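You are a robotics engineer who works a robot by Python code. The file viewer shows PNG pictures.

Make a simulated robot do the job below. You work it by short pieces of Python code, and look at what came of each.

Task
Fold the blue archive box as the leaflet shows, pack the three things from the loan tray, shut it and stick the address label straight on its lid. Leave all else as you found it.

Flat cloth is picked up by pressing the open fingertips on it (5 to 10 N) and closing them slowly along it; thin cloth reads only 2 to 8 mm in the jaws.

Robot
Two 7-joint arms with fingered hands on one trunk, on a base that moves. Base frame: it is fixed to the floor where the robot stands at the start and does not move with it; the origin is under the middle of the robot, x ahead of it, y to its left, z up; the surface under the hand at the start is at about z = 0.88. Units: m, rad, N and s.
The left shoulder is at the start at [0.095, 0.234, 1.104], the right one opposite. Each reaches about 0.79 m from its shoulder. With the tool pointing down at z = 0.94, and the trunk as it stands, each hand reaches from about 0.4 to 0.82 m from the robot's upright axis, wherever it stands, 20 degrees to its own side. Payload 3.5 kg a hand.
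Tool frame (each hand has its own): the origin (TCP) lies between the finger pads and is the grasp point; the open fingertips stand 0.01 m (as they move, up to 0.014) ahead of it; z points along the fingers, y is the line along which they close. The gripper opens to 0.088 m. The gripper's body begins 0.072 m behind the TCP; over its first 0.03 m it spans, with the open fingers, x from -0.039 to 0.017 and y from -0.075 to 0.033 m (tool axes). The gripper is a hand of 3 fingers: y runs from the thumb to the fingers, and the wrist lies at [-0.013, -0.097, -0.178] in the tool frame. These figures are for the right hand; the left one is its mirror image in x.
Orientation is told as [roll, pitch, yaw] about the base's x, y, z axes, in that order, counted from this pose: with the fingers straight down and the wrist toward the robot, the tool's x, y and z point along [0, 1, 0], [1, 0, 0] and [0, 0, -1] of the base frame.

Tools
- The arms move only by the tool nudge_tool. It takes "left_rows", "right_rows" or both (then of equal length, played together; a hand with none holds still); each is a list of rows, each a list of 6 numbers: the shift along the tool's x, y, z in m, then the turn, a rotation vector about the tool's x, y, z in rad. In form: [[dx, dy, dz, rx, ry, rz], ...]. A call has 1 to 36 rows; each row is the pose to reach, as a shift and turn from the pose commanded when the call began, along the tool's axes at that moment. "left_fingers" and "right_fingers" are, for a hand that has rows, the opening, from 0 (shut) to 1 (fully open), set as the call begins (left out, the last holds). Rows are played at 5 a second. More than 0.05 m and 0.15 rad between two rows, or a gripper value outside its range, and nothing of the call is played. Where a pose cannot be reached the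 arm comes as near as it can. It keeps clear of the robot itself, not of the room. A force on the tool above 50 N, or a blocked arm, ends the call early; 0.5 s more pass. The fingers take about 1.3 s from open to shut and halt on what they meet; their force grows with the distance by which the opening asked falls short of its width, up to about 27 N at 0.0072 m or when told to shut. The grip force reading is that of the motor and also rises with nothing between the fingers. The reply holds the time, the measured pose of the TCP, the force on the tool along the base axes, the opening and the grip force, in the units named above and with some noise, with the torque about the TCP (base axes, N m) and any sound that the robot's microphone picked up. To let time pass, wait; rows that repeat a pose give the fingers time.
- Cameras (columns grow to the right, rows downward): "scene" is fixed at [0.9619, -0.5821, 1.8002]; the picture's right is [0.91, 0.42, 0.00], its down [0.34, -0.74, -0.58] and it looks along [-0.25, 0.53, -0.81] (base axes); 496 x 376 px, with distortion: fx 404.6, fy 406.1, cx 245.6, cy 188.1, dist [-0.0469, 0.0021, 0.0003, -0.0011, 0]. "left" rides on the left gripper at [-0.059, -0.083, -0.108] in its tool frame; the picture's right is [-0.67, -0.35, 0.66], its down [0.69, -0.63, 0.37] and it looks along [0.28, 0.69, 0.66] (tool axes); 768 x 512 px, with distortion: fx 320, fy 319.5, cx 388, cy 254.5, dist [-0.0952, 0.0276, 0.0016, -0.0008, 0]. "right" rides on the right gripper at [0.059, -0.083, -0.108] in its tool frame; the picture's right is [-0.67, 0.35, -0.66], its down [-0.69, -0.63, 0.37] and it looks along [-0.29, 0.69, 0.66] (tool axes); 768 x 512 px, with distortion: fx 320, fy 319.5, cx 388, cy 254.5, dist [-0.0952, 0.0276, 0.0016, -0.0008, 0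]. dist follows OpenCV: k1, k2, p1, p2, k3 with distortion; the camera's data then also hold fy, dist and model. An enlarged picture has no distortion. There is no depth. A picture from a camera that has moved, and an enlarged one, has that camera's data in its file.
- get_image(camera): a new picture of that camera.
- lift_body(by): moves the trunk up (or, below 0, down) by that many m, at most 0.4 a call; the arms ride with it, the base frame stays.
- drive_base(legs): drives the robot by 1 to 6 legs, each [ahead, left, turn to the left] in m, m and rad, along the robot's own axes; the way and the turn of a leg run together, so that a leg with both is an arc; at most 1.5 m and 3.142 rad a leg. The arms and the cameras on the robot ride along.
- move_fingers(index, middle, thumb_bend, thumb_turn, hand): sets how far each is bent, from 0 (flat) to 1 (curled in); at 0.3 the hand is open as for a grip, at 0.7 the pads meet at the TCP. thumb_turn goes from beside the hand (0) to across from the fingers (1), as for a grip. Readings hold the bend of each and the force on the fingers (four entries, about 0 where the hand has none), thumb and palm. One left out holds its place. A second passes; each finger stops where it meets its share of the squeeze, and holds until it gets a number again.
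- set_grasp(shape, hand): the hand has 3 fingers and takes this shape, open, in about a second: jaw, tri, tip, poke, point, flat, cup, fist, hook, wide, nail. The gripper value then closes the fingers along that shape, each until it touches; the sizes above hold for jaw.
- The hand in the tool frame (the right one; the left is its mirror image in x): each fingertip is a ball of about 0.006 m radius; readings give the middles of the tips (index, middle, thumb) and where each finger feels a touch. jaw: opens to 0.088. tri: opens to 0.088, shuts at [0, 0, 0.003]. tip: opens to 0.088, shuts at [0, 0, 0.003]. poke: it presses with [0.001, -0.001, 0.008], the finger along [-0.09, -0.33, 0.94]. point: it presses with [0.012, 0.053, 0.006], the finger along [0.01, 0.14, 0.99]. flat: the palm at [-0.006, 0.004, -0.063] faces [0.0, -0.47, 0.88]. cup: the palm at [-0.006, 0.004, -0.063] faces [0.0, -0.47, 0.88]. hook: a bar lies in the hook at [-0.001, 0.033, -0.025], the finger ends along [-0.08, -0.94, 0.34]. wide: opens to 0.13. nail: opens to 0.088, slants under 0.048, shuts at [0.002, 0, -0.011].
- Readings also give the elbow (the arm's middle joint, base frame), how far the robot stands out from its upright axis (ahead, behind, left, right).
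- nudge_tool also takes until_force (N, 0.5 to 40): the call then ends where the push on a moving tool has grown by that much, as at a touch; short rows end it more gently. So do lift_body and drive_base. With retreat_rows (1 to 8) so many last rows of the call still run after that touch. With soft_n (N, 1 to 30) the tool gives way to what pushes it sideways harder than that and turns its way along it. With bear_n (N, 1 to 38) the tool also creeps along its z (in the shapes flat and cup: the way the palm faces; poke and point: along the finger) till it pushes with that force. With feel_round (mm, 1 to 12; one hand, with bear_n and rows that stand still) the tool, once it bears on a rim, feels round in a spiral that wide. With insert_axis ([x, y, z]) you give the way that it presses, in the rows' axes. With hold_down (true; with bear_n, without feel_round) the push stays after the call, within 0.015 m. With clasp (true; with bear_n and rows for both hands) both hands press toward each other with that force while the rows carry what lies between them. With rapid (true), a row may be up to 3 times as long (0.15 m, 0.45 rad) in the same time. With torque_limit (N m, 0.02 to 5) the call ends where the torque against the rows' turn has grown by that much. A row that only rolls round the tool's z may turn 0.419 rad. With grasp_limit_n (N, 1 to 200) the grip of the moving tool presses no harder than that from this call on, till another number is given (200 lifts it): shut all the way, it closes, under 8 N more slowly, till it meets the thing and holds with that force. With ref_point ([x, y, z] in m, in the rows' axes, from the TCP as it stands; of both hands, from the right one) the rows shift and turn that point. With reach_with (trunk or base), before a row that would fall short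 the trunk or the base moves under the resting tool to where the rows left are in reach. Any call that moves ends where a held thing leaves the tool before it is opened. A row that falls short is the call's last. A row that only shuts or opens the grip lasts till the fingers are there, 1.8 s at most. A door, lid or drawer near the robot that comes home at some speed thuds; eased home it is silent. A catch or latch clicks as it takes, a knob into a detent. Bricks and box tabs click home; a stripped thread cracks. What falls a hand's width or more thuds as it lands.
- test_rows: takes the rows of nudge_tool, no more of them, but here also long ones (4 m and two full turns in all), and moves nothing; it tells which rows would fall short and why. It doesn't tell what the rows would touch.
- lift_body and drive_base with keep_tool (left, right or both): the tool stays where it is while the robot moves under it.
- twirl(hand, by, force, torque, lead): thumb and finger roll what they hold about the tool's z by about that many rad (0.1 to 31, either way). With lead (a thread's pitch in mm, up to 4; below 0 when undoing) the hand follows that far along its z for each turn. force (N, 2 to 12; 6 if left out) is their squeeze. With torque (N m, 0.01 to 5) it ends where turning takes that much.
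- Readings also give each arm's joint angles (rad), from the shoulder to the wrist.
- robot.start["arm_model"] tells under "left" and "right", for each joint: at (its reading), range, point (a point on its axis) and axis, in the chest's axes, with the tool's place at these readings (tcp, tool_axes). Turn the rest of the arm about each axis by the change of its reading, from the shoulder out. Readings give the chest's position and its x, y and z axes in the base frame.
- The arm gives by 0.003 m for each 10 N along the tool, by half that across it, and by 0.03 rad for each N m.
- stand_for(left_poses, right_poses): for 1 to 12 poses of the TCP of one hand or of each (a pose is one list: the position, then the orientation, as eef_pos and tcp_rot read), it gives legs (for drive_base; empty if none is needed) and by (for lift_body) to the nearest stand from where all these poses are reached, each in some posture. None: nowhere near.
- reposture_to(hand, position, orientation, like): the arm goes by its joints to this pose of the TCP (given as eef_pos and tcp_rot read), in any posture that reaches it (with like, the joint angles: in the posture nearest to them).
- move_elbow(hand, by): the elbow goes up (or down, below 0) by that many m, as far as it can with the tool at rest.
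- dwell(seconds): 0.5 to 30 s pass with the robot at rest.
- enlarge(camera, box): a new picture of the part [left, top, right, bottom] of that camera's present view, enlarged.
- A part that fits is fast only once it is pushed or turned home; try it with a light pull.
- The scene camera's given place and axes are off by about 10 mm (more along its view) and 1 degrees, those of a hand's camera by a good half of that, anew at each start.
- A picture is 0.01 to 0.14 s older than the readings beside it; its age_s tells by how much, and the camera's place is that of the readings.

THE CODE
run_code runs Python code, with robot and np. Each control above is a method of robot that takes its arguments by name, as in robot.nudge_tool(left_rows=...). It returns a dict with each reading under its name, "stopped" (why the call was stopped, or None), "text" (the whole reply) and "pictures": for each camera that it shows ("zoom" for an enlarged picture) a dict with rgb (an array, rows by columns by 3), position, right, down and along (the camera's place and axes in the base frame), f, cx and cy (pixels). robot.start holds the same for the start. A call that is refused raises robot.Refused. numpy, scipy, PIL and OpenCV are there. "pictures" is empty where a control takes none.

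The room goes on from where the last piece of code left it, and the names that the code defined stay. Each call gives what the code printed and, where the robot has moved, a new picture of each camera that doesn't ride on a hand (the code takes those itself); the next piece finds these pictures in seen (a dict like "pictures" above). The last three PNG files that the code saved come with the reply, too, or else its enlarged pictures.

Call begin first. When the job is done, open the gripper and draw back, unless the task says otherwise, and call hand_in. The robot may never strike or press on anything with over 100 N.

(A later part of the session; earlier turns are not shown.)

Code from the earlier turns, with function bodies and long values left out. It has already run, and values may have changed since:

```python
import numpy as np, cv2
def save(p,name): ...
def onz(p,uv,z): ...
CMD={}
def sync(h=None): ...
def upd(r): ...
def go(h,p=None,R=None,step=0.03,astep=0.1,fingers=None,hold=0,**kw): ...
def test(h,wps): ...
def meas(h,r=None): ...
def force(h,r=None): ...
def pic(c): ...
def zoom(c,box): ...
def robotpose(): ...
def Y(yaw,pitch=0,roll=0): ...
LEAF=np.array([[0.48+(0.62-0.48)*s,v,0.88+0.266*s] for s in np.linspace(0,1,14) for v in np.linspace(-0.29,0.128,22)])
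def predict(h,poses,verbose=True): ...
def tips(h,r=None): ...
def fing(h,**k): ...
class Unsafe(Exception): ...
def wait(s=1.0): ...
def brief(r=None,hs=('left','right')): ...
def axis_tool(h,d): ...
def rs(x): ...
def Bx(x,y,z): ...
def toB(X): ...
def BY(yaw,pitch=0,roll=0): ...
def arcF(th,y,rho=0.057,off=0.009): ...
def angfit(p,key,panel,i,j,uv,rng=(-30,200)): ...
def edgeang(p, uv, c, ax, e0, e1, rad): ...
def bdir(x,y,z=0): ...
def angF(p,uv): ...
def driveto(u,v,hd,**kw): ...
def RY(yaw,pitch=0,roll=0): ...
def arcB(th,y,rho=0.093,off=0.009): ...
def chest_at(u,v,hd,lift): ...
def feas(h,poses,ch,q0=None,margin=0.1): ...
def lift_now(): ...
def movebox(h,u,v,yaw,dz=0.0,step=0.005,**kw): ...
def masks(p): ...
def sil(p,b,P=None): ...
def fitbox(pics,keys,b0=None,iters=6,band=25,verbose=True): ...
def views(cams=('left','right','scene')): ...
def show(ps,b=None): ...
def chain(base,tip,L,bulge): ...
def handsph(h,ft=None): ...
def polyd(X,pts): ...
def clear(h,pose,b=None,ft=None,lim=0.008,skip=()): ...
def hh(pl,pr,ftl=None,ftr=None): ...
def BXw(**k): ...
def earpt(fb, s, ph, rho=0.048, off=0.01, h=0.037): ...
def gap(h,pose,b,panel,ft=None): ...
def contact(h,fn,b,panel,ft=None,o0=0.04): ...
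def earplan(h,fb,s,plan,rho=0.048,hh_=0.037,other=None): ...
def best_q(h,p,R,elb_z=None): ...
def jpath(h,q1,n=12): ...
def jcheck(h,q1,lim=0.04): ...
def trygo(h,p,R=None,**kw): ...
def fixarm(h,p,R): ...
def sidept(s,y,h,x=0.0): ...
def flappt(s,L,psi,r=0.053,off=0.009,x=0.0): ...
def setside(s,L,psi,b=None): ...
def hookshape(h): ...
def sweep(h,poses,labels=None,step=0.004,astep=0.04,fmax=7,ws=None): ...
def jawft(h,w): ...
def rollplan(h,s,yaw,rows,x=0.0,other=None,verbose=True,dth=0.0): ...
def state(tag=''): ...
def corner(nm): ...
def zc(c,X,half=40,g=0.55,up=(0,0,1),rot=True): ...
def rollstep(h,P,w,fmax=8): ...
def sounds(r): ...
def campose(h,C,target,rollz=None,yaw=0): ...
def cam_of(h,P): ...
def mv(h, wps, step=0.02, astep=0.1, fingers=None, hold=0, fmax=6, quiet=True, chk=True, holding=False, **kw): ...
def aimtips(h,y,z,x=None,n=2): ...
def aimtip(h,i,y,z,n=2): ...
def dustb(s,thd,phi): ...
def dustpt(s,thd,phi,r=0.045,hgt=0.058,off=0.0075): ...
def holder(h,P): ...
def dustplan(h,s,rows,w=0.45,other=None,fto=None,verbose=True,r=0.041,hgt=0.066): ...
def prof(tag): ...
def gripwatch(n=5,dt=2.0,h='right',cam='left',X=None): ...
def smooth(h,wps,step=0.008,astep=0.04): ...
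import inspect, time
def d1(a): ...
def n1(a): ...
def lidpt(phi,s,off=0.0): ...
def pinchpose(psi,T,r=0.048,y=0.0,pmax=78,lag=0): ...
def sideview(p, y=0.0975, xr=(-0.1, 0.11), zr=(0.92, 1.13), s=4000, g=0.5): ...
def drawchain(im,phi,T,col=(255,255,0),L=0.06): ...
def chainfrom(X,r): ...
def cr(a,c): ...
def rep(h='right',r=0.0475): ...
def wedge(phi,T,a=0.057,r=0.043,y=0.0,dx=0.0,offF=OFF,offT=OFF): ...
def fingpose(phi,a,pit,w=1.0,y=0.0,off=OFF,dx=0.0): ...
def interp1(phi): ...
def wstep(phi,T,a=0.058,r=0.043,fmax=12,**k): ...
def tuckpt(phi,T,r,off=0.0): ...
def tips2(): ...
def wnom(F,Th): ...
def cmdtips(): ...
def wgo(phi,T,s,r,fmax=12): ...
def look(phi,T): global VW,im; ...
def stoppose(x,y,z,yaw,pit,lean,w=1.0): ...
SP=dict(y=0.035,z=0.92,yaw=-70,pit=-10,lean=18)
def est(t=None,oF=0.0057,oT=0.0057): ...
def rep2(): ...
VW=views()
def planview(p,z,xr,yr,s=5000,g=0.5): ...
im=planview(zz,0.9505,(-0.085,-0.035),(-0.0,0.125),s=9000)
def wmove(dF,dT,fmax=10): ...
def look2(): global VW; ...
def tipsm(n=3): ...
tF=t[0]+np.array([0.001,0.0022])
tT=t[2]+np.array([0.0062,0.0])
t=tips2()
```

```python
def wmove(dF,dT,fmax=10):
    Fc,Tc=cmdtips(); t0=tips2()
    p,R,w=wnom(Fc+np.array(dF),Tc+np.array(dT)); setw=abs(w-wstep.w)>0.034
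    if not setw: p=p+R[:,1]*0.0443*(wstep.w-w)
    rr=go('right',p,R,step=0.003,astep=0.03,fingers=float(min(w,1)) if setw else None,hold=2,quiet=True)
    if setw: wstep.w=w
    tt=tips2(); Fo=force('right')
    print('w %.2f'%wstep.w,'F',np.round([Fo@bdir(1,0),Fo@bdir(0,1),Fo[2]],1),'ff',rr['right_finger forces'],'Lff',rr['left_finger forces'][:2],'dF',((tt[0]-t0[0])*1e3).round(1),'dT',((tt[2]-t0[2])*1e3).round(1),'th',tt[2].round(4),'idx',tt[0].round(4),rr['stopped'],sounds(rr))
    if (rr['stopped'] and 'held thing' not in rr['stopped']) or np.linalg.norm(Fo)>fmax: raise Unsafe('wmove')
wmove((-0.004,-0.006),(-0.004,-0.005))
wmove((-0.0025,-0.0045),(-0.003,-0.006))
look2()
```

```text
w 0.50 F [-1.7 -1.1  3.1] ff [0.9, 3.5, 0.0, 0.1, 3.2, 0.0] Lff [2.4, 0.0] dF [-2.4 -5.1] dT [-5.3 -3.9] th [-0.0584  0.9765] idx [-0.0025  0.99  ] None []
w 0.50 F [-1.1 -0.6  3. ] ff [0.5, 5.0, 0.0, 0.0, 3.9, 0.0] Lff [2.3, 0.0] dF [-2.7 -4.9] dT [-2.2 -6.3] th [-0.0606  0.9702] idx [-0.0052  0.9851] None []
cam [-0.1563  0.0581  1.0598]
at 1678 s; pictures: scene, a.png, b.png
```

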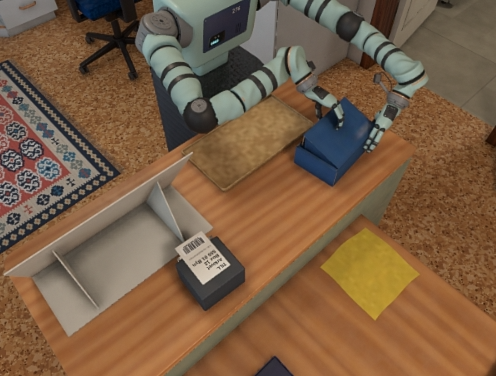

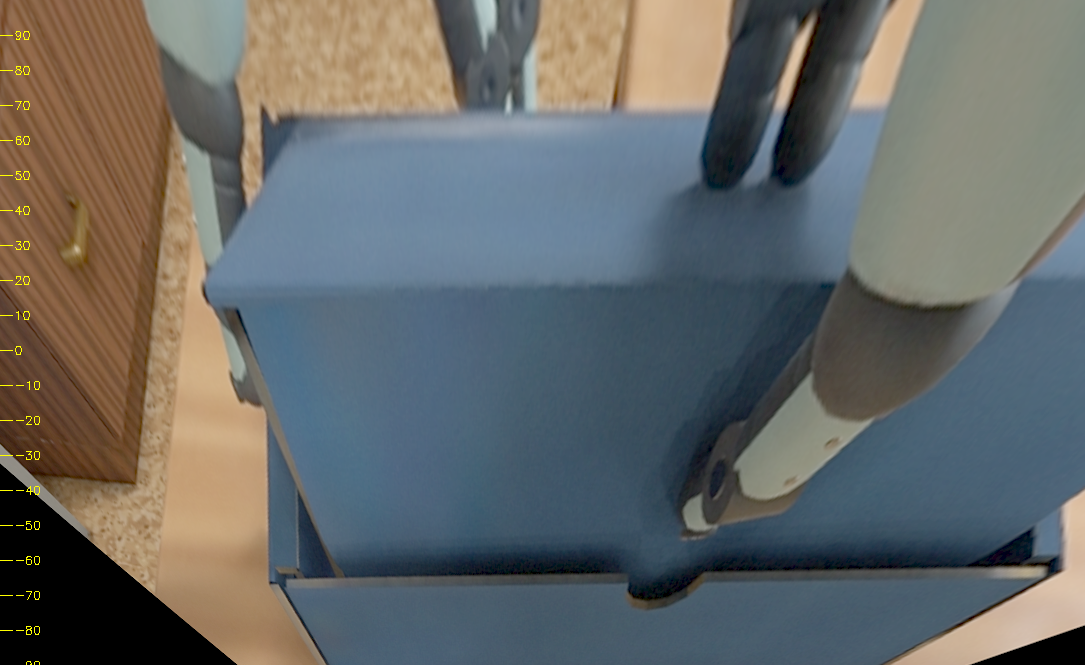

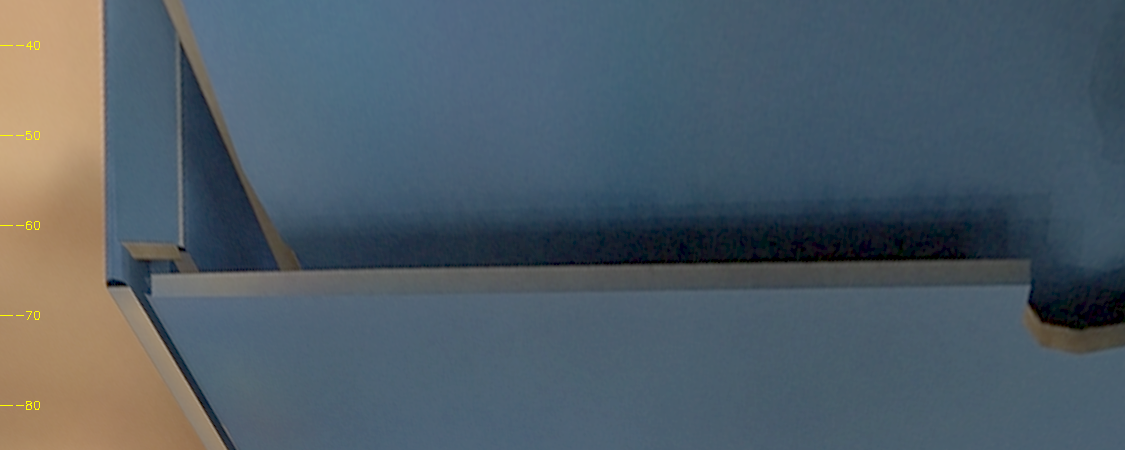

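```python
r=wait(0.5); print({k:v for k,v in r.items() if 'bend' in k})
r=fing('right',thumb_bend=0.3); brief(r,('right',)); print(tips2().round(4))
mv('left',[stoppose(0.0672+0.02,**SP)],step=0.01)
mv('left',[stoppose(0.0672+0.022,0.10,0.93,-70,-10,18),stoppose(0.0672+0.020,0.17,0.94,-72,-12,14)])
PvL3=(Bx(0.0,0.20,0.95),BY(-86,-22,0))
mv('left',[PvL3],fingers=0.2)
def look(phi,T):
    global VW,im
    VW=views()
    im=sideview(VW[0],xr=(-0.11,0.09),zr=(0.90,1.04),s=5000); drawchain(im,phi,T,L=0.0614); save(im,'a.png'); save(VW[1],'b.png')
print(tips2().round(4)); look(68,98); brief()
```

```text
{'left_bend': [0.3, 0.3, 0.2, 0.97], 'right_bend': [0.5, 0.49, 0.5, 1.0]}
  r p [0.6681 0.5576 0.9782] rpy [ -0.1 -16.6   5.3] F [ 0.2 -0.   1.7] w 0.0637 ff [0.3, 1.7, 0.0, 0.0]  touch [None, [0.6989, 0.5485, 0.9761], None]
[[-0.0056  0.9828]
 [-0.0044  0.983 ]
 [-0.0813  0.9625]]
[[-0.0056  0.983 ]
 [-0.003   0.9826]
 [-0.0814  0.9628]]
  l p [0.6824 0.76   0.9505] rpy [  0.2 -21.8 -80.2] F [-0.9  0.1  0.2] w 0.0187 ff [0.0, 0.0, 0.1, 0.1] 
  r p [0.668  0.5578 0.9784] rpy [ -0.2 -16.5   5.5] F [ 0.1 -0.2  1.2] w 0.0636 ff [0.3, 1.1, 0.0, 0.1]  touch [[0.6932, 0.5642, 0.9792], [0.699, 0.5496, 0.9771], None]
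at 1686 s; pictures: scene, a.png, b.png
```

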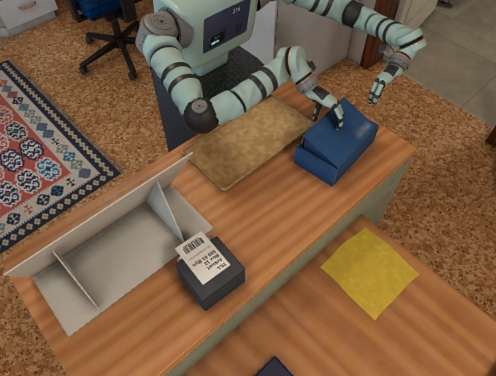

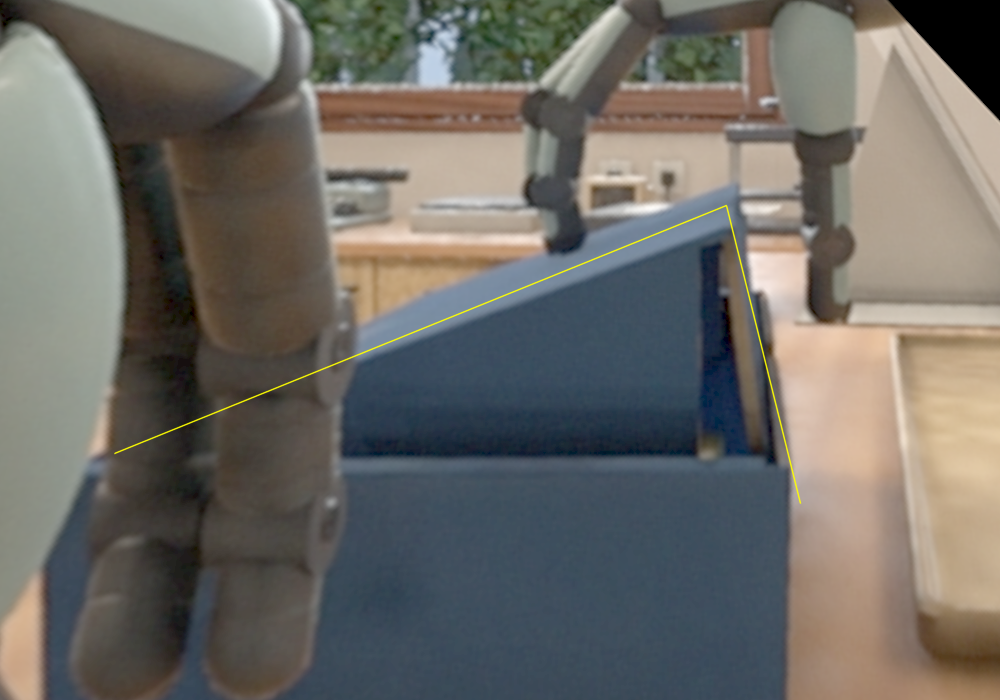

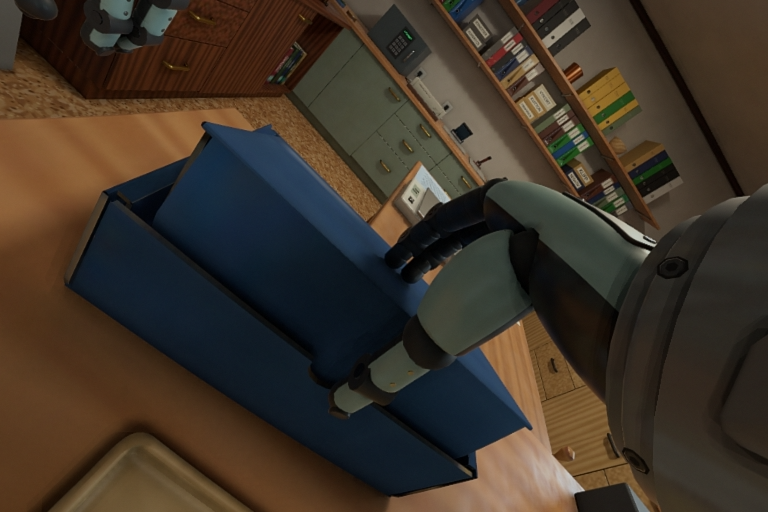

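```python
def midloc():
    p,R=meas('right'); return R.T@(tips('right')[1]-p)
locM=midloc(); print(locM)
def pressp(phi,s,pit,y=-0.007,off=0.0062):
    X=lidpt(phi,s,off); R=BY(0,pit,0)
    return Bx(X[0],y,X[1])-R@locM,R
for phi,s,pit in [(72,0.080,-14),(76,0.086,-11),(80,0.092,-8),(84,0.098,-6),(87,0.102,-5),(89,0.104,-5)]:
    r=mv('right',[pressp(phi,s,pit)],step=0.004,astep=0.04,hold=1,fmax=8)
    print(phi,r['right_finger forces'],force('right').round(1),tips2()[1].round(4),sounds(r))
look(89,90)
```

```text
[-0.0098  0.03    0.0045]
72 [0.4, 2.2, 0.0, 0.0, 0.0, 0.0] [ 0.9 -1.6  3.1] [-0.0046  0.9793] []
76 [0.3, 2.0, 0.0, 0.1, 0.1, 0.1] [1.8 0.1 2.3] [-0.0117  0.9768] []
80 [0.0, 1.9, 0.1, 0.1, 0.1, 0.1] [-0.1 -0.5  0.8] [-0.0177  0.9706] []
84 [0.0, 1.6, 0.0, 0.0, 0.0, 0.1] [0.6 0.2 1.6] [-0.0264  0.9665] []
87 [0.1, 1.6, 0.1, 0.0, 0.0, 0.0] [ 0.  -0.5  1.3] [-0.0314  0.9606] []
89 [0.0, 1.4, 0.0, 0.0, 0.0, 0.0] [1.7 0.  1.2] [-0.0331  0.9572] []
at 1691 s; pictures: scene, a.png, b.png
```

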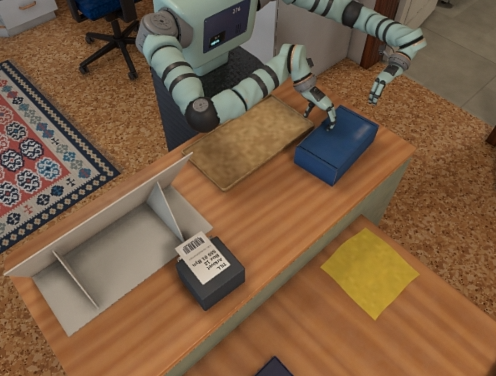

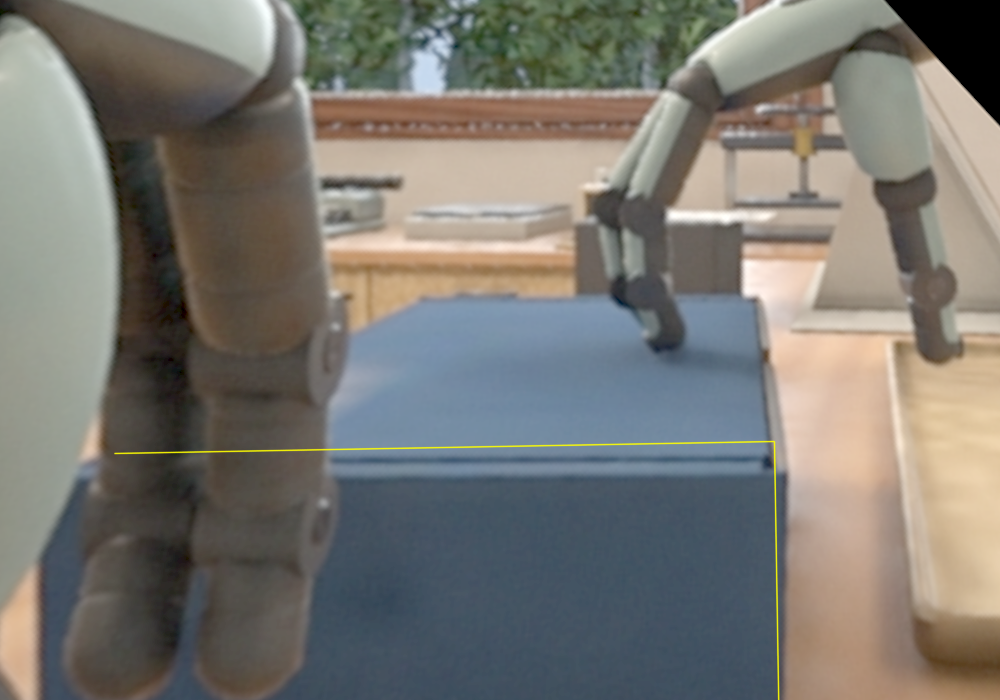

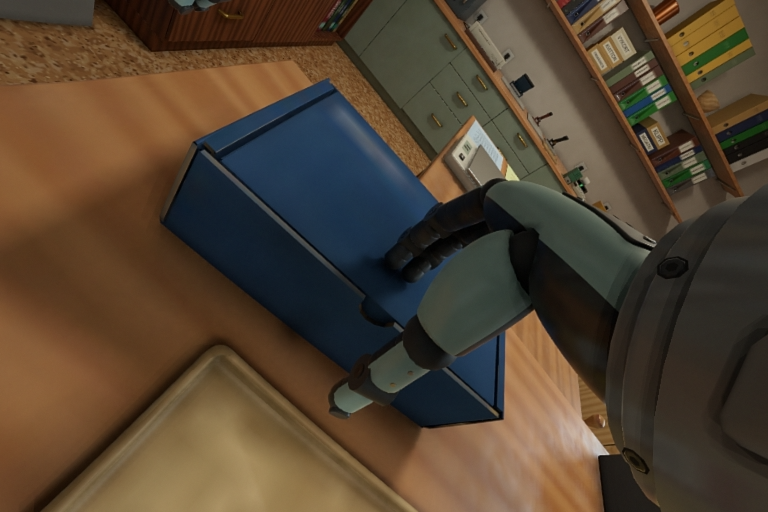

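```python
p0,R0=CMD['right']; p0=p0.copy()
for dz in np.arange(1,10)*0.001:
    r=mv('right',[(p0-np.array([0,0,dz]),R0)],step=0.004,hold=1,fmax=10)
    ff=r['right_finger forces']; print(round(dz,3),ff,force('right').round(1),tips2()[1].round(4),sounds(r))
    if sum(ff)>5: break
for i in range(3):
    r=wait(2.0); print('hold',r['right_finger forces'],tips2()[1].round(4))
look(91,88)
```

```text
!off right 0.003 0.13
0.001 [0.0, 1.4, 0.0, 0.1, 0.1, 0.1] [1.2 0.5 0.8] [-0.033   0.9586] []
0.002 [0.0, 0.6, 0.1, 0.0, 0.0, 0.0] [-0.6 -0.2  0.5] [-0.0389  0.9576] []
0.003 [0.0, 1.9, 0.1, 0.0, 0.0, 0.0] [0.7 0.1 3.4] [-0.0378  0.9571] []
0.004 [0.0, 3.0, 0.0, 0.0, 0.1, 0.0] [0.  0.  2.9] [-0.0379  0.9565] []
0.005 [0.0, 3.4, 0.0, 0.1, 0.0, 0.1] [-0.3 -0.2  4.2] [-0.0387  0.9562] []
0.006 [0.9, 5.7, 0.0, 0.1, 0.0, 0.0] [1.9 1.  6. ] [-0.0386  0.9563] []
hold [1.0, 5.5, 0.0, 0.0, 0.0, 0.1] [-0.0385  0.9565]
hold [0.9, 5.4, 0.0, 0.0, 0.0, 0.1] [-0.0385  0.9565]
hold [1.0, 5.5, 0.0, 0.1, 0.0, 0.1] [-0.0385  0.9565]
at 1701 s; pictures: scene, a.png, b.png
```

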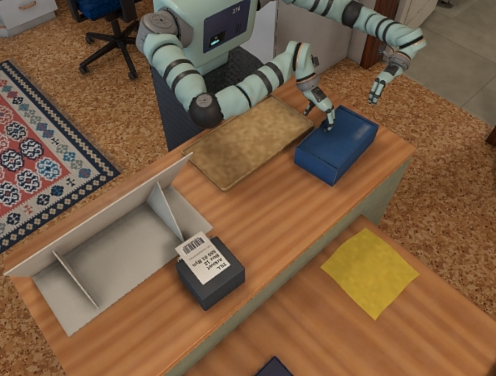

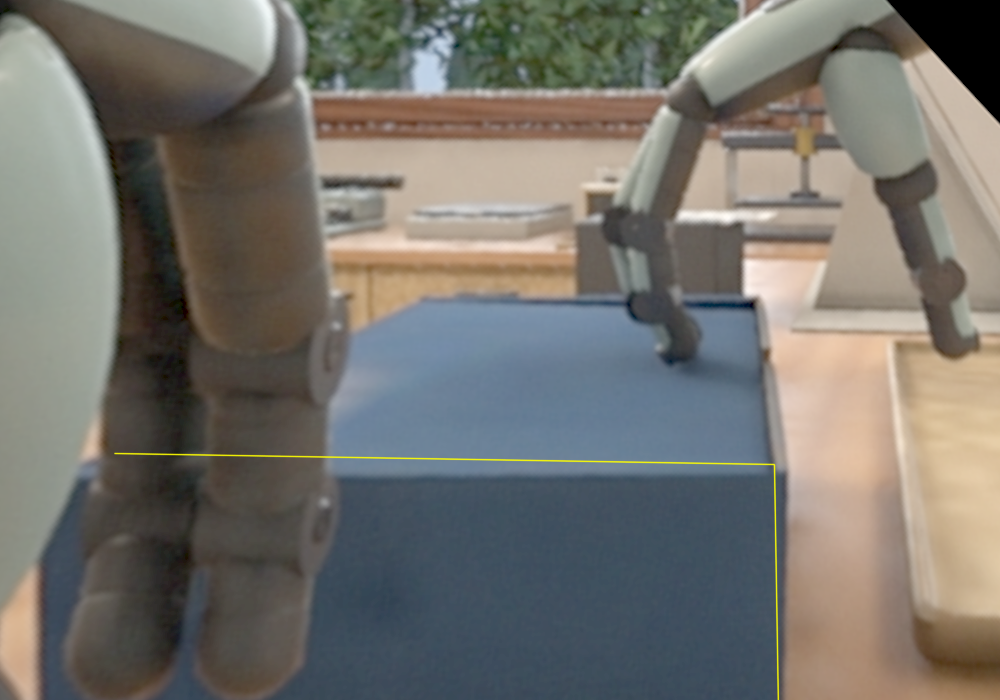

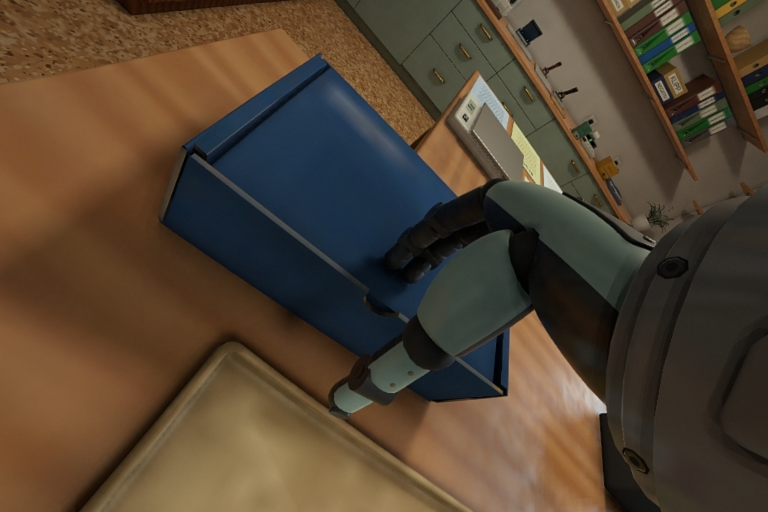

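```python
p0,R0=CMD['right']; p0=p0.copy()
for dz in [0.002,0.004,0.006,0.008,0.010,0.013,0.016,0.020,0.025,0.032]:
    r=mv('right',[(p0+np.array([0,0,dz]),R0)],step=0.003,hold=2,fmax=10)
    ff=r['right_finger forces']; print(round(dz,3),ff,tips2()[1].round(4),sounds(r))
wait(3)
look(90,88); brief()
```

```text
0.002 [0.0, 2.6, 0.1, 0.0, 0.0, 0.0] [-0.0388  0.9568] []
0.004 [0.0, 0.1, 0.1, 0.0, 0.0, 0.0] [-0.0382  0.9566] []
0.006 [0.1, 0.0, 0.1, 0.0, 0.0, 0.0] [-0.0375  0.9585] []
0.008 [0.0, 0.0, 0.1, 0.0, 0.0, 0.0] [-0.0374  0.9593] []
0.01 [0.0, 0.0, 0.0, 0.1, 0.0, 0.1] [-0.0379  0.9618] []
0.013 [0.0, 0.0, 0.1, 0.0, 0.0, 0.0] [-0.0363  0.9663] []
0.016 [0.0, 0.0, 0.1, 0.1, 0.1, 0.0] [-0.037   0.9679] []
0.02 [0.1, 0.0, 0.0, 0.0, 0.0, 0.1] [-0.0367  0.9724] []
0.025 [0.0, 0.1, 0.1, 0.0, 0.0, 0.1] [-0.0366  0.9776] []
0.032 [0.0, 0.0, 0.0, 0.1, 0.0, 0.1] [-0.036   0.9847] []
  l p [0.6825 0.7583 0.9501] rpy [  0.5 -22.2 -80.3] F [ 0.5 -0.1 -0.1] w 0.0161 ff [0.1, 0.0, 0.0, 0.0] 
  r p [0.6361 0.5566 0.986 ] rpy [-0.   0.1 -0.1] F [-0.1  0.8 -0.1] w 0.0628 ff [0.0, 0.1, 0.0, 0.0]
at 1712 s; pictures: scene, a.png, b.png
```

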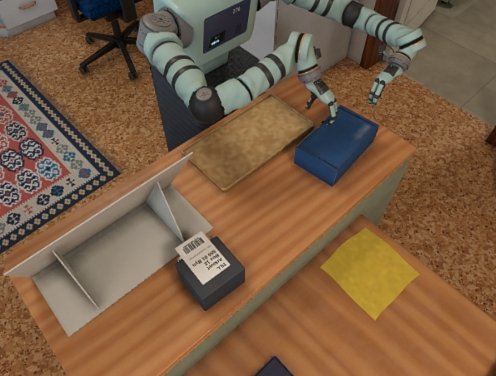

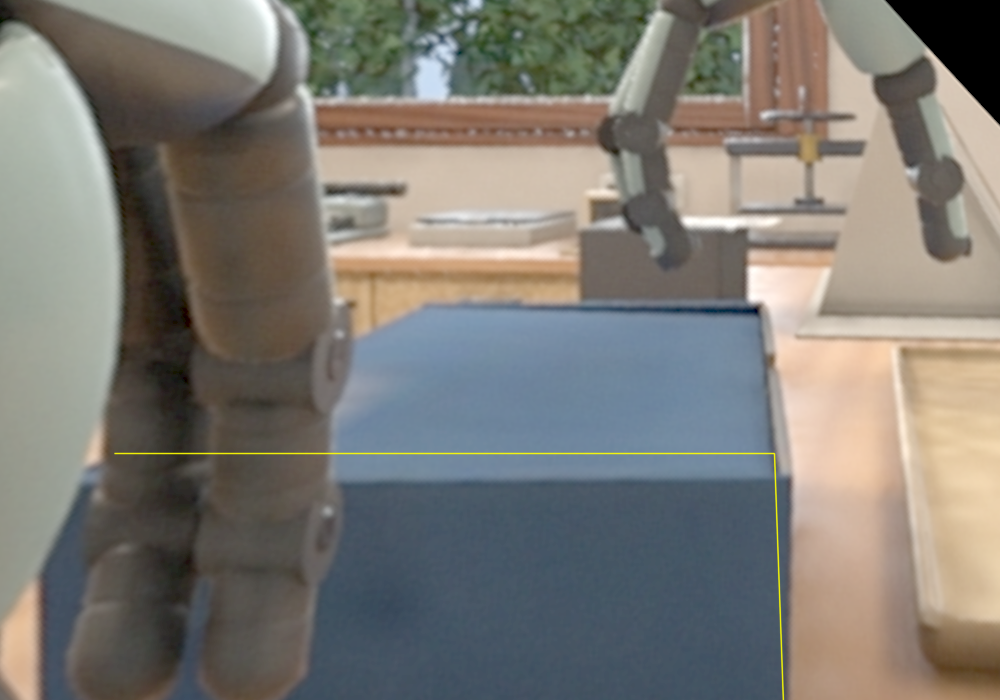

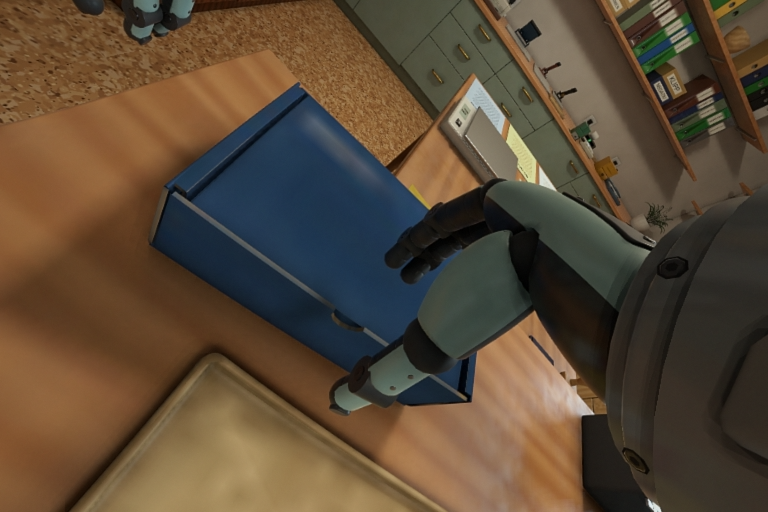

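```python
import types
assigned=set('p0 R0 t H r0 s0 w1 w2 w3 ps res im cam pr zz M seq poses pre ap allp st1 st2 bb bf b0 d1 n1 cr rep rep2 est look look2 O2 OFF LL eF eT oF oT SP ph tp tF tT wl wr rng t0 Tk p R w pit phi T a r ff dz x y z yaw lean k m c bad mb hd ft xs ftl X s h f n pl T0 phi0 Fc Tc Ri a_ b_ t_ r_ i ds dr wedge pR2 locM tips2 wnom tipsm'.split())
def names(co):
    s=set(co.co_names)
    for c in co.co_consts:
        if isinstance(c,types.CodeType): s|=names(c)
    return s
import dis
def gl(co):
    s={i.argval for i in dis.get_instructions(co) if i.opname in('LOAD_GLOBAL','LOAD_NAME')}
    for c in co.co_consts:
        if isinstance(c,types.CodeType): s|=gl(c)
    return s
for nm,fn in list(globals().items()):
    if isinstance(fn,types.FunctionType) and fn.__code__.co_filename.startswith('code') and int(fn.__code__.co_filename[4:])<206:
        u_=gl(fn.__code__)&assigned
        if u_: print(nm,fn.__code__.co_filename,u_)
print(R0)
```

```text
resid code14 {'allp'}
sols code27 {'rng'}
[[-9.41083133e-02  9.91773551e-01  8.67689425e-02]
 [ 9.95561965e-01  9.37502028e-02  8.20207995e-03]
 [ 1.33380673e-17  8.71557427e-02 -9.96194698e-01]]
at 1712 s; pictures: none, as the robot has not moved
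```

```python
print(Y(0,0,0)); print(meas('right')); print(CMD['right']); print(meas('left')); print(CMD['left'])
for nm,fn in list(globals().items()):
    if isinstance(fn,types.FunctionType) and ('R0' in gl(fn.__code__)): print(nm,fn.__code__.co_filename)
print({k:v for k,v in r.items() if k.startswith('right')})
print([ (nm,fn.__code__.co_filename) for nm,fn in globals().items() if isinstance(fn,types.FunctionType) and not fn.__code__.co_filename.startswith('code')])
```

```text
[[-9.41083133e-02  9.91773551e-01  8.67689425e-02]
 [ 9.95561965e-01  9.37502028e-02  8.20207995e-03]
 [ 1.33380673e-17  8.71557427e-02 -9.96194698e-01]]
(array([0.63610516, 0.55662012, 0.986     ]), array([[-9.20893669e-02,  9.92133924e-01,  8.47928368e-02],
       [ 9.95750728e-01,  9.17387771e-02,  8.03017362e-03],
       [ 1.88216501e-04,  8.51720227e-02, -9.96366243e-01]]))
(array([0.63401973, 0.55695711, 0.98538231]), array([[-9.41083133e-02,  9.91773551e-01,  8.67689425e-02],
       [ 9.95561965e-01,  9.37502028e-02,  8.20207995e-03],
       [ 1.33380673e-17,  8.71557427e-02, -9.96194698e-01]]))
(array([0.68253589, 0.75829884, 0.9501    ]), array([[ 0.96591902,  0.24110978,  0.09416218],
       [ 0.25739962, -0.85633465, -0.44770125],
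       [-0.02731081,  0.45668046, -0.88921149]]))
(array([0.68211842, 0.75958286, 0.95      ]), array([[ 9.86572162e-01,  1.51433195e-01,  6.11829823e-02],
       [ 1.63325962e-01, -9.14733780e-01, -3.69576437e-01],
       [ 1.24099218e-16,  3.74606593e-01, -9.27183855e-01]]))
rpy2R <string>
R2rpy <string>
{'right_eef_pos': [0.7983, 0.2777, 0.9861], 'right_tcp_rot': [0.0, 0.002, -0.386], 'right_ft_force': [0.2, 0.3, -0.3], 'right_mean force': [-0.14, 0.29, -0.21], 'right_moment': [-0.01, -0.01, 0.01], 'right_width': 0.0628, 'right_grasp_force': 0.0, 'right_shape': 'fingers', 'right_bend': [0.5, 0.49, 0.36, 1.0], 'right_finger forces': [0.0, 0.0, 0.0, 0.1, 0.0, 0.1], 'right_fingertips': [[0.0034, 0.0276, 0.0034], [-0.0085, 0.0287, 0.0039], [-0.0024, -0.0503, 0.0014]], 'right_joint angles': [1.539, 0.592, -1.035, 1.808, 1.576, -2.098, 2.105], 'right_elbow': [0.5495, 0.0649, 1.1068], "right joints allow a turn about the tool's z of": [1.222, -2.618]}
at 1712 s; pictures: none, as the robot has not moved
```

```python
R0=np.array([[0.,1,0],[1,0,0],[0,0,-1]])
for nm,fn in list(globals().items()):
    if isinstance(fn,types.FunctionType) and fn.__code__.co_filename=='<string>':
        u_=gl(fn.__code__)&assigned
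        if u_: print(nm,u_)
allg=set()
for nm,fn in list(globals().items()):
    if isinstance(fn,types.FunctionType) and (fn.__code__.co_filename=='<string>' or (fn.__code__.co_filename.startswith('code') and int(fn.__code__.co_filename[4:])<206)):
        allg|={g for g in gl(fn.__code__) if g in globals() and not callable(globals()[g]) and not isinstance(globals()[g],types.ModuleType)}
print('protected:',sorted(allg))
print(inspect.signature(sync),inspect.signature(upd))
r=wait(0.5)
CMD['right']=(CMD['right'][0],Y(0,0,0)) if isinstance(CMD['right'],tuple) else [CMD['right'][0],Y(0,0,0)]
brief(); print(CMD['right'],meas('right')); print(CMD['left'],meas('left'))
```

```text
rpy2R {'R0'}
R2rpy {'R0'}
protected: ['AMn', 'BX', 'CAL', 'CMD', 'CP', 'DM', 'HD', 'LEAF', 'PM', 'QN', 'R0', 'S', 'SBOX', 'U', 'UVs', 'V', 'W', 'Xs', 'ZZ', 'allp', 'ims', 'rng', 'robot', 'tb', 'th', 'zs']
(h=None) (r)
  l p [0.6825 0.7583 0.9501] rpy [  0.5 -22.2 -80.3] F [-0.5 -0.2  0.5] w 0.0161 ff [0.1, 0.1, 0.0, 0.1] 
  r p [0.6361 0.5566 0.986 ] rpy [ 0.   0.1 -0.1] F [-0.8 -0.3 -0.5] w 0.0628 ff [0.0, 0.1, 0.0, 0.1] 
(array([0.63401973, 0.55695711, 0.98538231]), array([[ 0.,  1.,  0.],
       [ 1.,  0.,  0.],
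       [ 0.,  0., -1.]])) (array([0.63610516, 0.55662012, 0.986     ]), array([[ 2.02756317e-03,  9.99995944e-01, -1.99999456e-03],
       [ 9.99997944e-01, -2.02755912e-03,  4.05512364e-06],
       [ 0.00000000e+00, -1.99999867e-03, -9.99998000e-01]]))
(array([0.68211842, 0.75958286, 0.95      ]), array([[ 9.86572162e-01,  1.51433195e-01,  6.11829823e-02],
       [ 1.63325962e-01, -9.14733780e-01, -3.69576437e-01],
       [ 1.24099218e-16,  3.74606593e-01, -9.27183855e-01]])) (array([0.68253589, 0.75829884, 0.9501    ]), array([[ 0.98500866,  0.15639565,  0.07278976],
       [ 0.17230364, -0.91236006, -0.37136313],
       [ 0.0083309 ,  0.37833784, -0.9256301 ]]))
at 1712 s; pictures: scene
```

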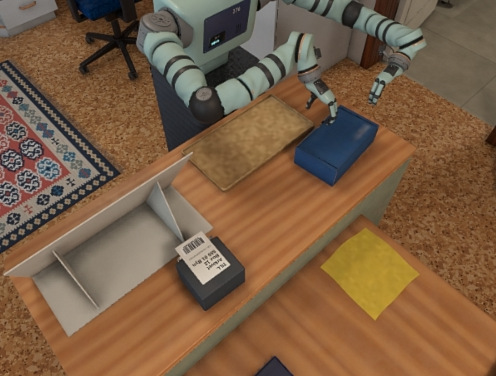

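```python
mv('right',[(CMD['right'][0]+np.array([0,0,0.06]),Y(0,-5,0))],fingers=0.4)
mv('left',[(CMD['left'][0]+np.array([-0.03,0.0,0.08]),Y(-60,-15,0))],fingers=0.4)
z1=zoom('scene',[150,215,270,315]); save(z1,'a.png')
ps_=pic('scene')
print(onz(ps_,(211,270),0.95) if True else '')
print(LEAF)
wr=[(np.array([0.66,0.40,1.08]),Y(-30,-10,0)),(np.array([0.70,0.24,1.06]),Y(-60,-10,0))]
predict('right',wr); print(test('right',wr))
```

```text
184615]
 [ 0.53384615 -0.29        0.98230769]
 [ 0.53384615 -0.27009524  0.98230769]
 [ 0.53384615 -0.25019048  0.98230769]
 [ 0.53384615 -0.23028571  0.98230769]
 [ 0.53384615 -0.21038095  0.98230769]
 [ 0.53384615 -0.19047619  0.98230769]
 [ 0.53384615 -0.17057143  0.98230769]
 [ 0.53384615 -0.15066667  0.98230769]
 [ 0.53384615 -0.1307619   0.98230769]
 [ 0.53384615 -0.11085714  0.98230769]
 [ 0.53384615 -0.09095238  0.98230769]
 [ 0.53384615 -0.07104762  0.98230769]
 [ 0.53384615 -0.05114286  0.98230769]
 [ 0.53384615 -0.0312381   0.98230769]
 [ 0.53384615 -0.01133333  0.98230769]
 [ 0.53384615  0.00857143  0.98230769]
 [ 0.53384615  0.02847619  0.98230769]
 [ 0.53384615  0.04838095  0.98230769]
 [ 0.53384615  0.06828571  0.98230769]
 [ 0.53384615  0.08819048  0.98230769]
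 [ 0.53384615  0.10809524  0.98230769]
 [ 0.53384615  0.128       0.98230769]
 [ 0.54461538 -0.29        1.00276923]
 [ 0.54461538 -0.27009524  1.00276923]
 [ 0.54461538 -0.25019048  1.00276923]
 [ 0.54461538 -0.23028571  1.00276923]
 [ 0.54461538 -0.21038095  1.00276923]
 [ 0.54461538 -0.19047619  1.00276923]
 [ 0.54461538 -0.17057143  1.00276923]
 [ 0.54461538 -0.15066667  1.00276923]
 [ 0.54461538 -0.1307619   1.00276923]
 [ 0.54461538 -0.11085714  1.00276923]
 [ 0.54461538 -0.09095238  1.00276923]
 [ 0.54461538 -0.07104762  1.00276923]
 [ 0.54461538 -0.05114286  1.00276923]
 [ 0.54461538 -0.0312381   1.00276923]
 [ 0.54461538 -0.01133333  1.00276923]
 [ 0.54461538  0.00857143  1.00276923]
 [ 0.54461538  0.02847619  1.00276923]
 [ 0.54461538  0.04838095  1.00276923]
 [ 0.54461538  0.06828571  1.00276923]
 [ 0.54461538  0.08819048  1.00276923]
 [ 0.54461538  0.10809524  1.00276923]
 [ 0.54461538  0.128       1.00276923]
 [ 0.55538462 -0.29        1.02323077]
 [ 0.55538462 -0.27009524  1.02323077]
 [ 0.55538462 -0.25019048  1.02323077]
 [ 0.55538462 -0.23028571  1.02323077]
 [ 0.55538462 -0.21038095  1.02323077]
 [ 0.55538462 -0.19047619  1.02323077]
 [ 0.55538462 -0.17057143  1.02323077]
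 [ 0.55538462 -0.15066667  1.02323077]
 [ 0.55538462 -0.1307619   1.02323077]
 [ 0.55538462 -0.11085714  1.02323077]
 [ 0.55538462 -0.09095238  1.02323077]
 [ 0.55538462 -0.07104762  1.02323077]
 [ 0.55538462 -0.05114286  1.02323077]
 [ 0.55538462 -0.0312381   1.02323077]
 [ 0.55538462 -0.01133333  1.02323077]
 [ 0.55538462  0.00857143  1.02323077]
 [ 0.55538462  0.02847619  1.02323077]
 [ 0.55538462  0.04838095  1.02323077]
 [ 0.55538462  0.06828571  1.02323077]
 [ 0.55538462  0.08819048  1.02323077]
 [ 0.55538462  0.10809524  1.02323077]
 [ 0.55538462  0.128       1.02323077]
 [ 0.56615385 -0.29        1.04369231]
 [ 0.56615385 -0.27009524  1.04369231]
 [ 0.56615385 -0.25019048  1.04369231]
 [ 0.56615385 -0.23028571  1.04369231]
 [ 0.56615385 -0.21038095  1.04369231]
 [ 0.56615385 -0.19047619  1.04369231]
 [ 0.56615385 -0.17057143  1.04369231]
 [ 0.56615385 -0.15066667  1.04369231]
 [ 0.56615385 -0.1307619   1.04369231]
 [ 0.56615385 -0.11085714  1.04369231]
 [ 0.56615385 -0.09095238  1.04369231]
 [ 0.56615385 -0.07104762  1.04369231]
 [ 0.56615385 -0.05114286  1.04369231]
 [ 0.56615385 -0.0312381   1.04369231]
 [ 0.56615385 -0.01133333  1.04369231]
 [ 0.56615385  0.00857143  1.04369231]
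 [ 0.56615385  0.02847619  1.04369231]
 [ 0.56615385  0.04838095  1.04369231]
 [ 0.56615385  0.06828571  1.04369231]
 [ 0.56615385  0.08819048  1.04369231]
 [ 0.56615385  0.10809524  1.04369231]
 [ 0.56615385  0.128       1.04369231]
 [ 0.57692308 -0.29        1.06415385]
 [ 0.57692308 -0.27009524  1.06415385]
 [ 0.57692308 -0.25019048  1.06415385]
 [ 0.57692308 -0.23028571  1.06415385]
 [ 0.57692308 -0.21038095  1.06415385]
 [ 0.57692308 -0.19047619  1.06415385]
 [ 0.57692308 -0.17057143  1.06415385]
 [ 0.57692308 -0.15066667  1.06415385]
 [ 0.57692308 -0.1307619   1.06415385]
 [ 0.57692308 -0.11085714  1.06415385]
 [ 0.57692308 -0.09095238  1.06415385]
 [ 0.57692308 -0.07104762  1.06415385]
 [ 0.57692308 -0.05114286  1.06415385]
 [ 0.57692308 -0.0312381   1.06415385]
 [ 0.57692308 -0.01133333  1.06415385]
 [ 0.57692308  0.00857143  1.06415385]
 [ 0.57692308  0.02847619  1.06415385]
 [ 0.57692308  0.04838095  1.06415385]
 [ 0.57692308  0.06828571  1.06415385]
 [ 0.57692308  0.08819048  1.06415385]
 [ 0.57692308  0.10809524  1.06415385]
 [ 0.57692308  0.128       1.06415385]
 [ 0.58769231 -0.29        1.08461538]
 [ 0.58769231 -0.27009524  1.08461538]
 [ 0.58769231 -0.25019048  1.08461538]
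 [ 0.58769231 -0.23028571  1.08461538]
 [ 0.58769231 -0.21038095  1.08461538]
 [ 0.58769231 -0.19047619  1.08461538]
 [ 0.58769231 -0.17057143  1.08461538]
 [ 0.58769231 -0.15066667  1.08461538]
 [ 0.58769231 -0.1307619   1.08461538]
 [ 0.58769231 -0.11085714  1.08461538]
 [ 0.58769231 -0.09095238  1.08461538]
 [ 0.58769231 -0.07104762  1.08461538]
 [ 0.58769231 -0.05114286  1.08461538]
 [ 0.58769231 -0.0312381   1.08461538]
 [ 0.58769231 -0.01133333  1.08461538]
 [ 0.58769231  0.00857143  1.08461538]
 [ 0.58769231  0.02847619  1.08461538]
 [ 0.58769231  0.04838095  1.08461538]
 [ 0.58769231  0.06828571  1.08461538]
 [ 0.58769231  0.08819048  1.08461538]
 [ 0.58769231  0.10809524  1.08461538]
 [ 0.58769231  0.128       1.08461538]
 [ 0.59846154 -0.29        1.10507692]
 [ 0.59846154 -0.27009524  1.10507692]
 [ 0.59846154 -0.25019048  1.10507692]
 [ 0.59846154 -0.23028571  1.10507692]
 [ 0.59846154 -0.21038095  1.10507692]
 [ 0.59846154 -0.19047619  1.10507692]
 [ 0.59846154 -0.17057143  1.10507692]
 [ 0.59846154 -0.15066667  1.10507692]
 [ 0.59846154 -0.1307619   1.10507692]
 [ 0.59846154 -0.11085714  1.10507692]
 [ 0.59846154 -0.09095238  1.10507692]
 [ 0.59846154 -0.07104762  1.10507692]
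 [ 0.59846154 -0.05114286  1.10507692]
 [ 0.59846154 -0.0312381   1.10507692]
 [ 0.59846154 -0.01133333  1.10507692]
 [ 0.59846154  0.00857143  1.10507692]
 [ 0.59846154  0.02847619  1.10507692]
 [ 0.59846154  0.04838095  1.10507692]
 [ 0.59846154  0.06828571  1.10507692]
 [ 0.59846154  0.08819048  1.10507692]
 [ 0.59846154  0.10809524  1.10507692]
 [ 0.59846154  0.128       1.10507692]
 [ 0.60923077 -0.29        1.12553846]
 [ 0.60923077 -0.27009524  1.12553846]
 [ 0.60923077 -0.25019048  1.12553846]
 [ 0.60923077 -0.23028571  1.12553846]
 [ 0.60923077 -0.21038095  1.12553846]
 [ 0.60923077 -0.19047619  1.12553846]
 [ 0.60923077 -0.17057143  1.12553846]
 [ 0.60923077 -0.15066667  1.12553846]
 [ 0.60923077 -0.1307619   1.12553846]
 [ 0.60923077 -0.11085714  1.12553846]
 [ 0.60923077 -0.09095238  1.12553846]
 [ 0.60923077 -0.07104762  1.12553846]
 [ 0.60923077 -0.05114286  1.12553846]
 [ 0.60923077 -0.0312381   1.12553846]
 [ 0.60923077 -0.01133333  1.12553846]
 [ 0.60923077  0.00857143  1.12553846]
 [ 0.60923077  0.02847619  1.12553846]
 [ 0.60923077  0.04838095  1.12553846]
 [ 0.60923077  0.06828571  1.12553846]
 [ 0.60923077  0.08819048  1.12553846]
 [ 0.60923077  0.10809524  1.12553846]
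 [ 0.60923077  0.128       1.12553846]
 [ 0.62       -0.29        1.146     ]
 [ 0.62       -0.27009524  1.146     ]
 [ 0.62       -0.25019048  1.146     ]
 [ 0.62       -0.23028571  1.146     ]
 [ 0.62       -0.21038095  1.146     ]
 [ 0.62       -0.19047619  1.146     ]
 [ 0.62       -0.17057143  1.146     ]
 [ 0.62       -0.15066667  1.146     ]
 [ 0.62       -0.1307619   1.146     ]
 [ 0.62       -0.11085714  1.146     ]
 [ 0.62       -0.09095238  1.146     ]
 [ 0.62       -0.07104762  1.146     ]
 [ 0.62       -0.05114286  1.146     ]
 [ 0.62       -0.0312381   1.146     ]
 [ 0.62       -0.01133333  1.146     ]
 [ 0.62        0.00857143  1.146     ]
 [ 0.62        0.02847619  1.146     ]
 [ 0.62        0.04838095  1.146     ]
 [ 0.62        0.06828571  1.146     ]
 [ 0.62        0.08819048  1.146     ]
 [ 0.62        0.10809524  1.146     ]
 [ 0.62        0.128       1.146     ]]
  pred right leaf (0.088, 'fore') table (0.219, 'hand') err 0.0001 q [ 1.68  1.15 -1.23  1.67  1.89 -2.43  2.71]
every row is in reach
right fingertips at the last pose, as now bent (base frame): [[0.749, -0.063, 1.061], [0.735, -0.064, 1.061], [0.738, -0.017, 1.053]]
at 1715 s; pictures: scene, a.png
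```

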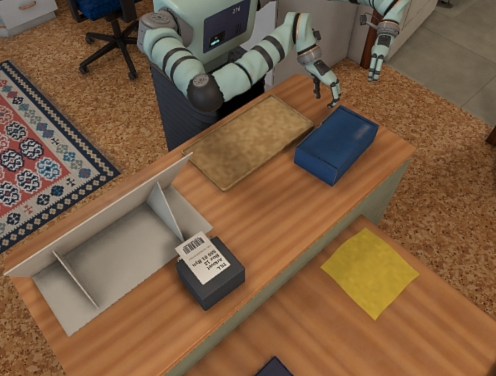

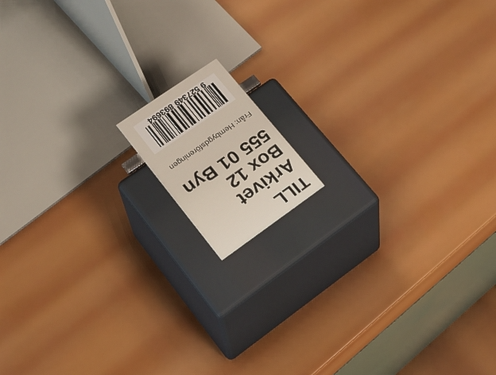

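```python
wr=[(np.array([0.65,0.40,1.07]),Y(-30,-10,0)),(np.array([0.67,0.25,1.05]),Y(-55,-10,0))]
predict('right',wr)
mv('right',wr); brief()
A1=pic('right'); save(A1,'a.png')
A1z=zc('right',np.array([0.72,0.04,0.95]),110); save(A1z,'b.png')
print(robotpose())
```

```text
pred right leaf (0.098, 'fing') table (0.209, 'hand') err 0.0002 q [ 1.65  1.22 -1.22  1.86  1.9  -2.41  2.73]
  l p [0.6537 0.757  1.0289] rpy [  0.3 -15.1 -59.8] F [-0.6  0.3 -0.1] w 0.0333 ff [0.0, 0.0, 0.0, 0.0] 
  r p [0.672  0.2488 1.0494] rpy [  0.2  -9.8 -54.8] F [-0.6  0.2  0.8] w 0.0363 ff [0.0, 0.0, 0.0, 0.1] 
(np.float64(0.10722902599326072), np.float64(0.5602650408374028), np.float64(-0.23076245107594273))
at 1720 s; pictures: scene, a.png, b.png
```

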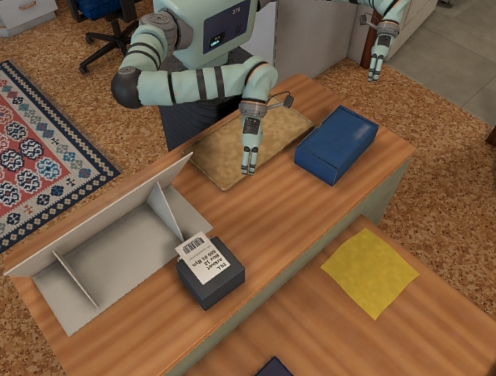

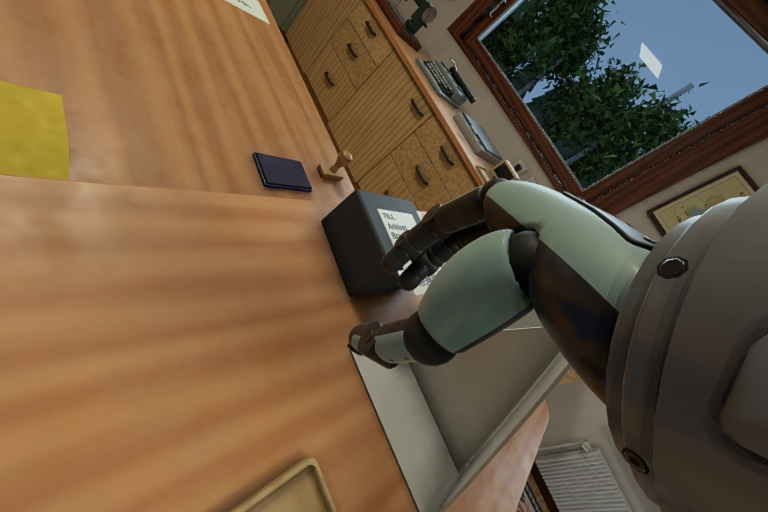

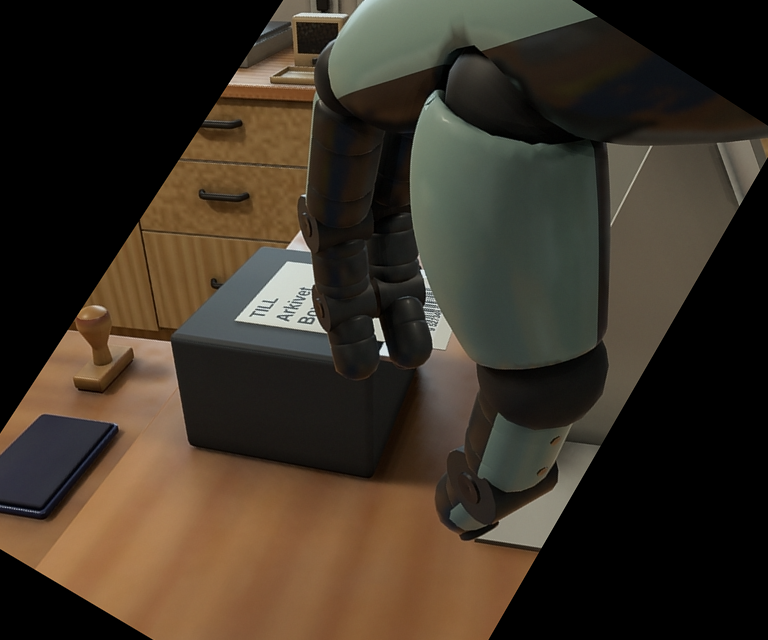

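```python
v1=(np.array([0.70,0.21,1.08]),Y(-70,-35,0))
v2=(np.array([0.69,0.20,1.03]),Y(-80,-50,0))
for p in (v1,v2): predict('right',[p])
print(test('right',[v1])); print(test('right',[v1,v2]))
for k_,v_ in robot.start['arm_model']['right'].items():
    print(k_, v_ if k_!='joints' else [ (j['range']) for j in v_])
```

```text
pred right leaf (0.083, 'fing') table (0.218, 'cam') err 0.0 q [ 2.23  0.99 -2.14  1.68  1.89 -2.26  3.  ]
  pred right leaf (0.101, 'fing') table (0.145, 'cam') err 0.0364 q [ 2.24  0.61 -2.57  1.44  2.06 -2.07  3.  ]
every row is in reach
right fingertips at the last pose, as now bent (base frame): [[0.734, -0.089, 1.091], [0.72, -0.088, 1.09], [0.73, -0.049, 1.064]]
right hand would fall short: row 2 (row 2: joint 3, 7 at its end (1 is at the shoulder); short by 0.032 m and 0.192 rad; another posture of the arm reaches the last pose; with reach_with the robot looks for a place from which the rows are in reach)
right fingertips at the last pose, as now bent (base frame): [[0.718, -0.092, 1.046], [0.704, -0.088, 1.045], [0.72, -0.06, 1.01]]
at [1.94342, 1.56137, -0.79727, 2.17276, -2.15775, 2.1663, -2.77734]
range [[-1.15192, 2.96706], [-0.40143, 2.56563], [-2.56563, 2.56563], [0.03491, 2.51327], [-2.86234, 2.86234], [-2.86234, 2.86234], [-3.00197, 3.00197]]
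point [[0.0362, -0.1729, 0.0007], [0.0547, -0.2323, 0.0267], [0.0802, -0.3115, 0.0618], [0.1506, -0.4827, 0.1666], [0.1774, -0.4147, 0.2287], [0.2069, -0.2422, 0.3134], [0.2485, -0.2422, 0.2774]]
axis [[-0.001, -0.9553, 0.2956], [0.3669, -0.2753, -0.8886], [0.2824, -0.8772, 0.3884], [-0.8817, -0.0778, 0.4653], [0.1516, 0.8873, 0.4356], [0.1766, 0.8089, -0.5608], [0.7565, -0.0002, -0.6541]]
slides [False, False, False, False, False, False, False]
tcp [0.339, -0.2296, 0.16]
tool_axes [[0.0, 1.0, -0.0004], [0.9776, 0.0001, 0.2105], [0.2105, -0.0004, -0.9776]]
at 1720 s; pictures: scene
```

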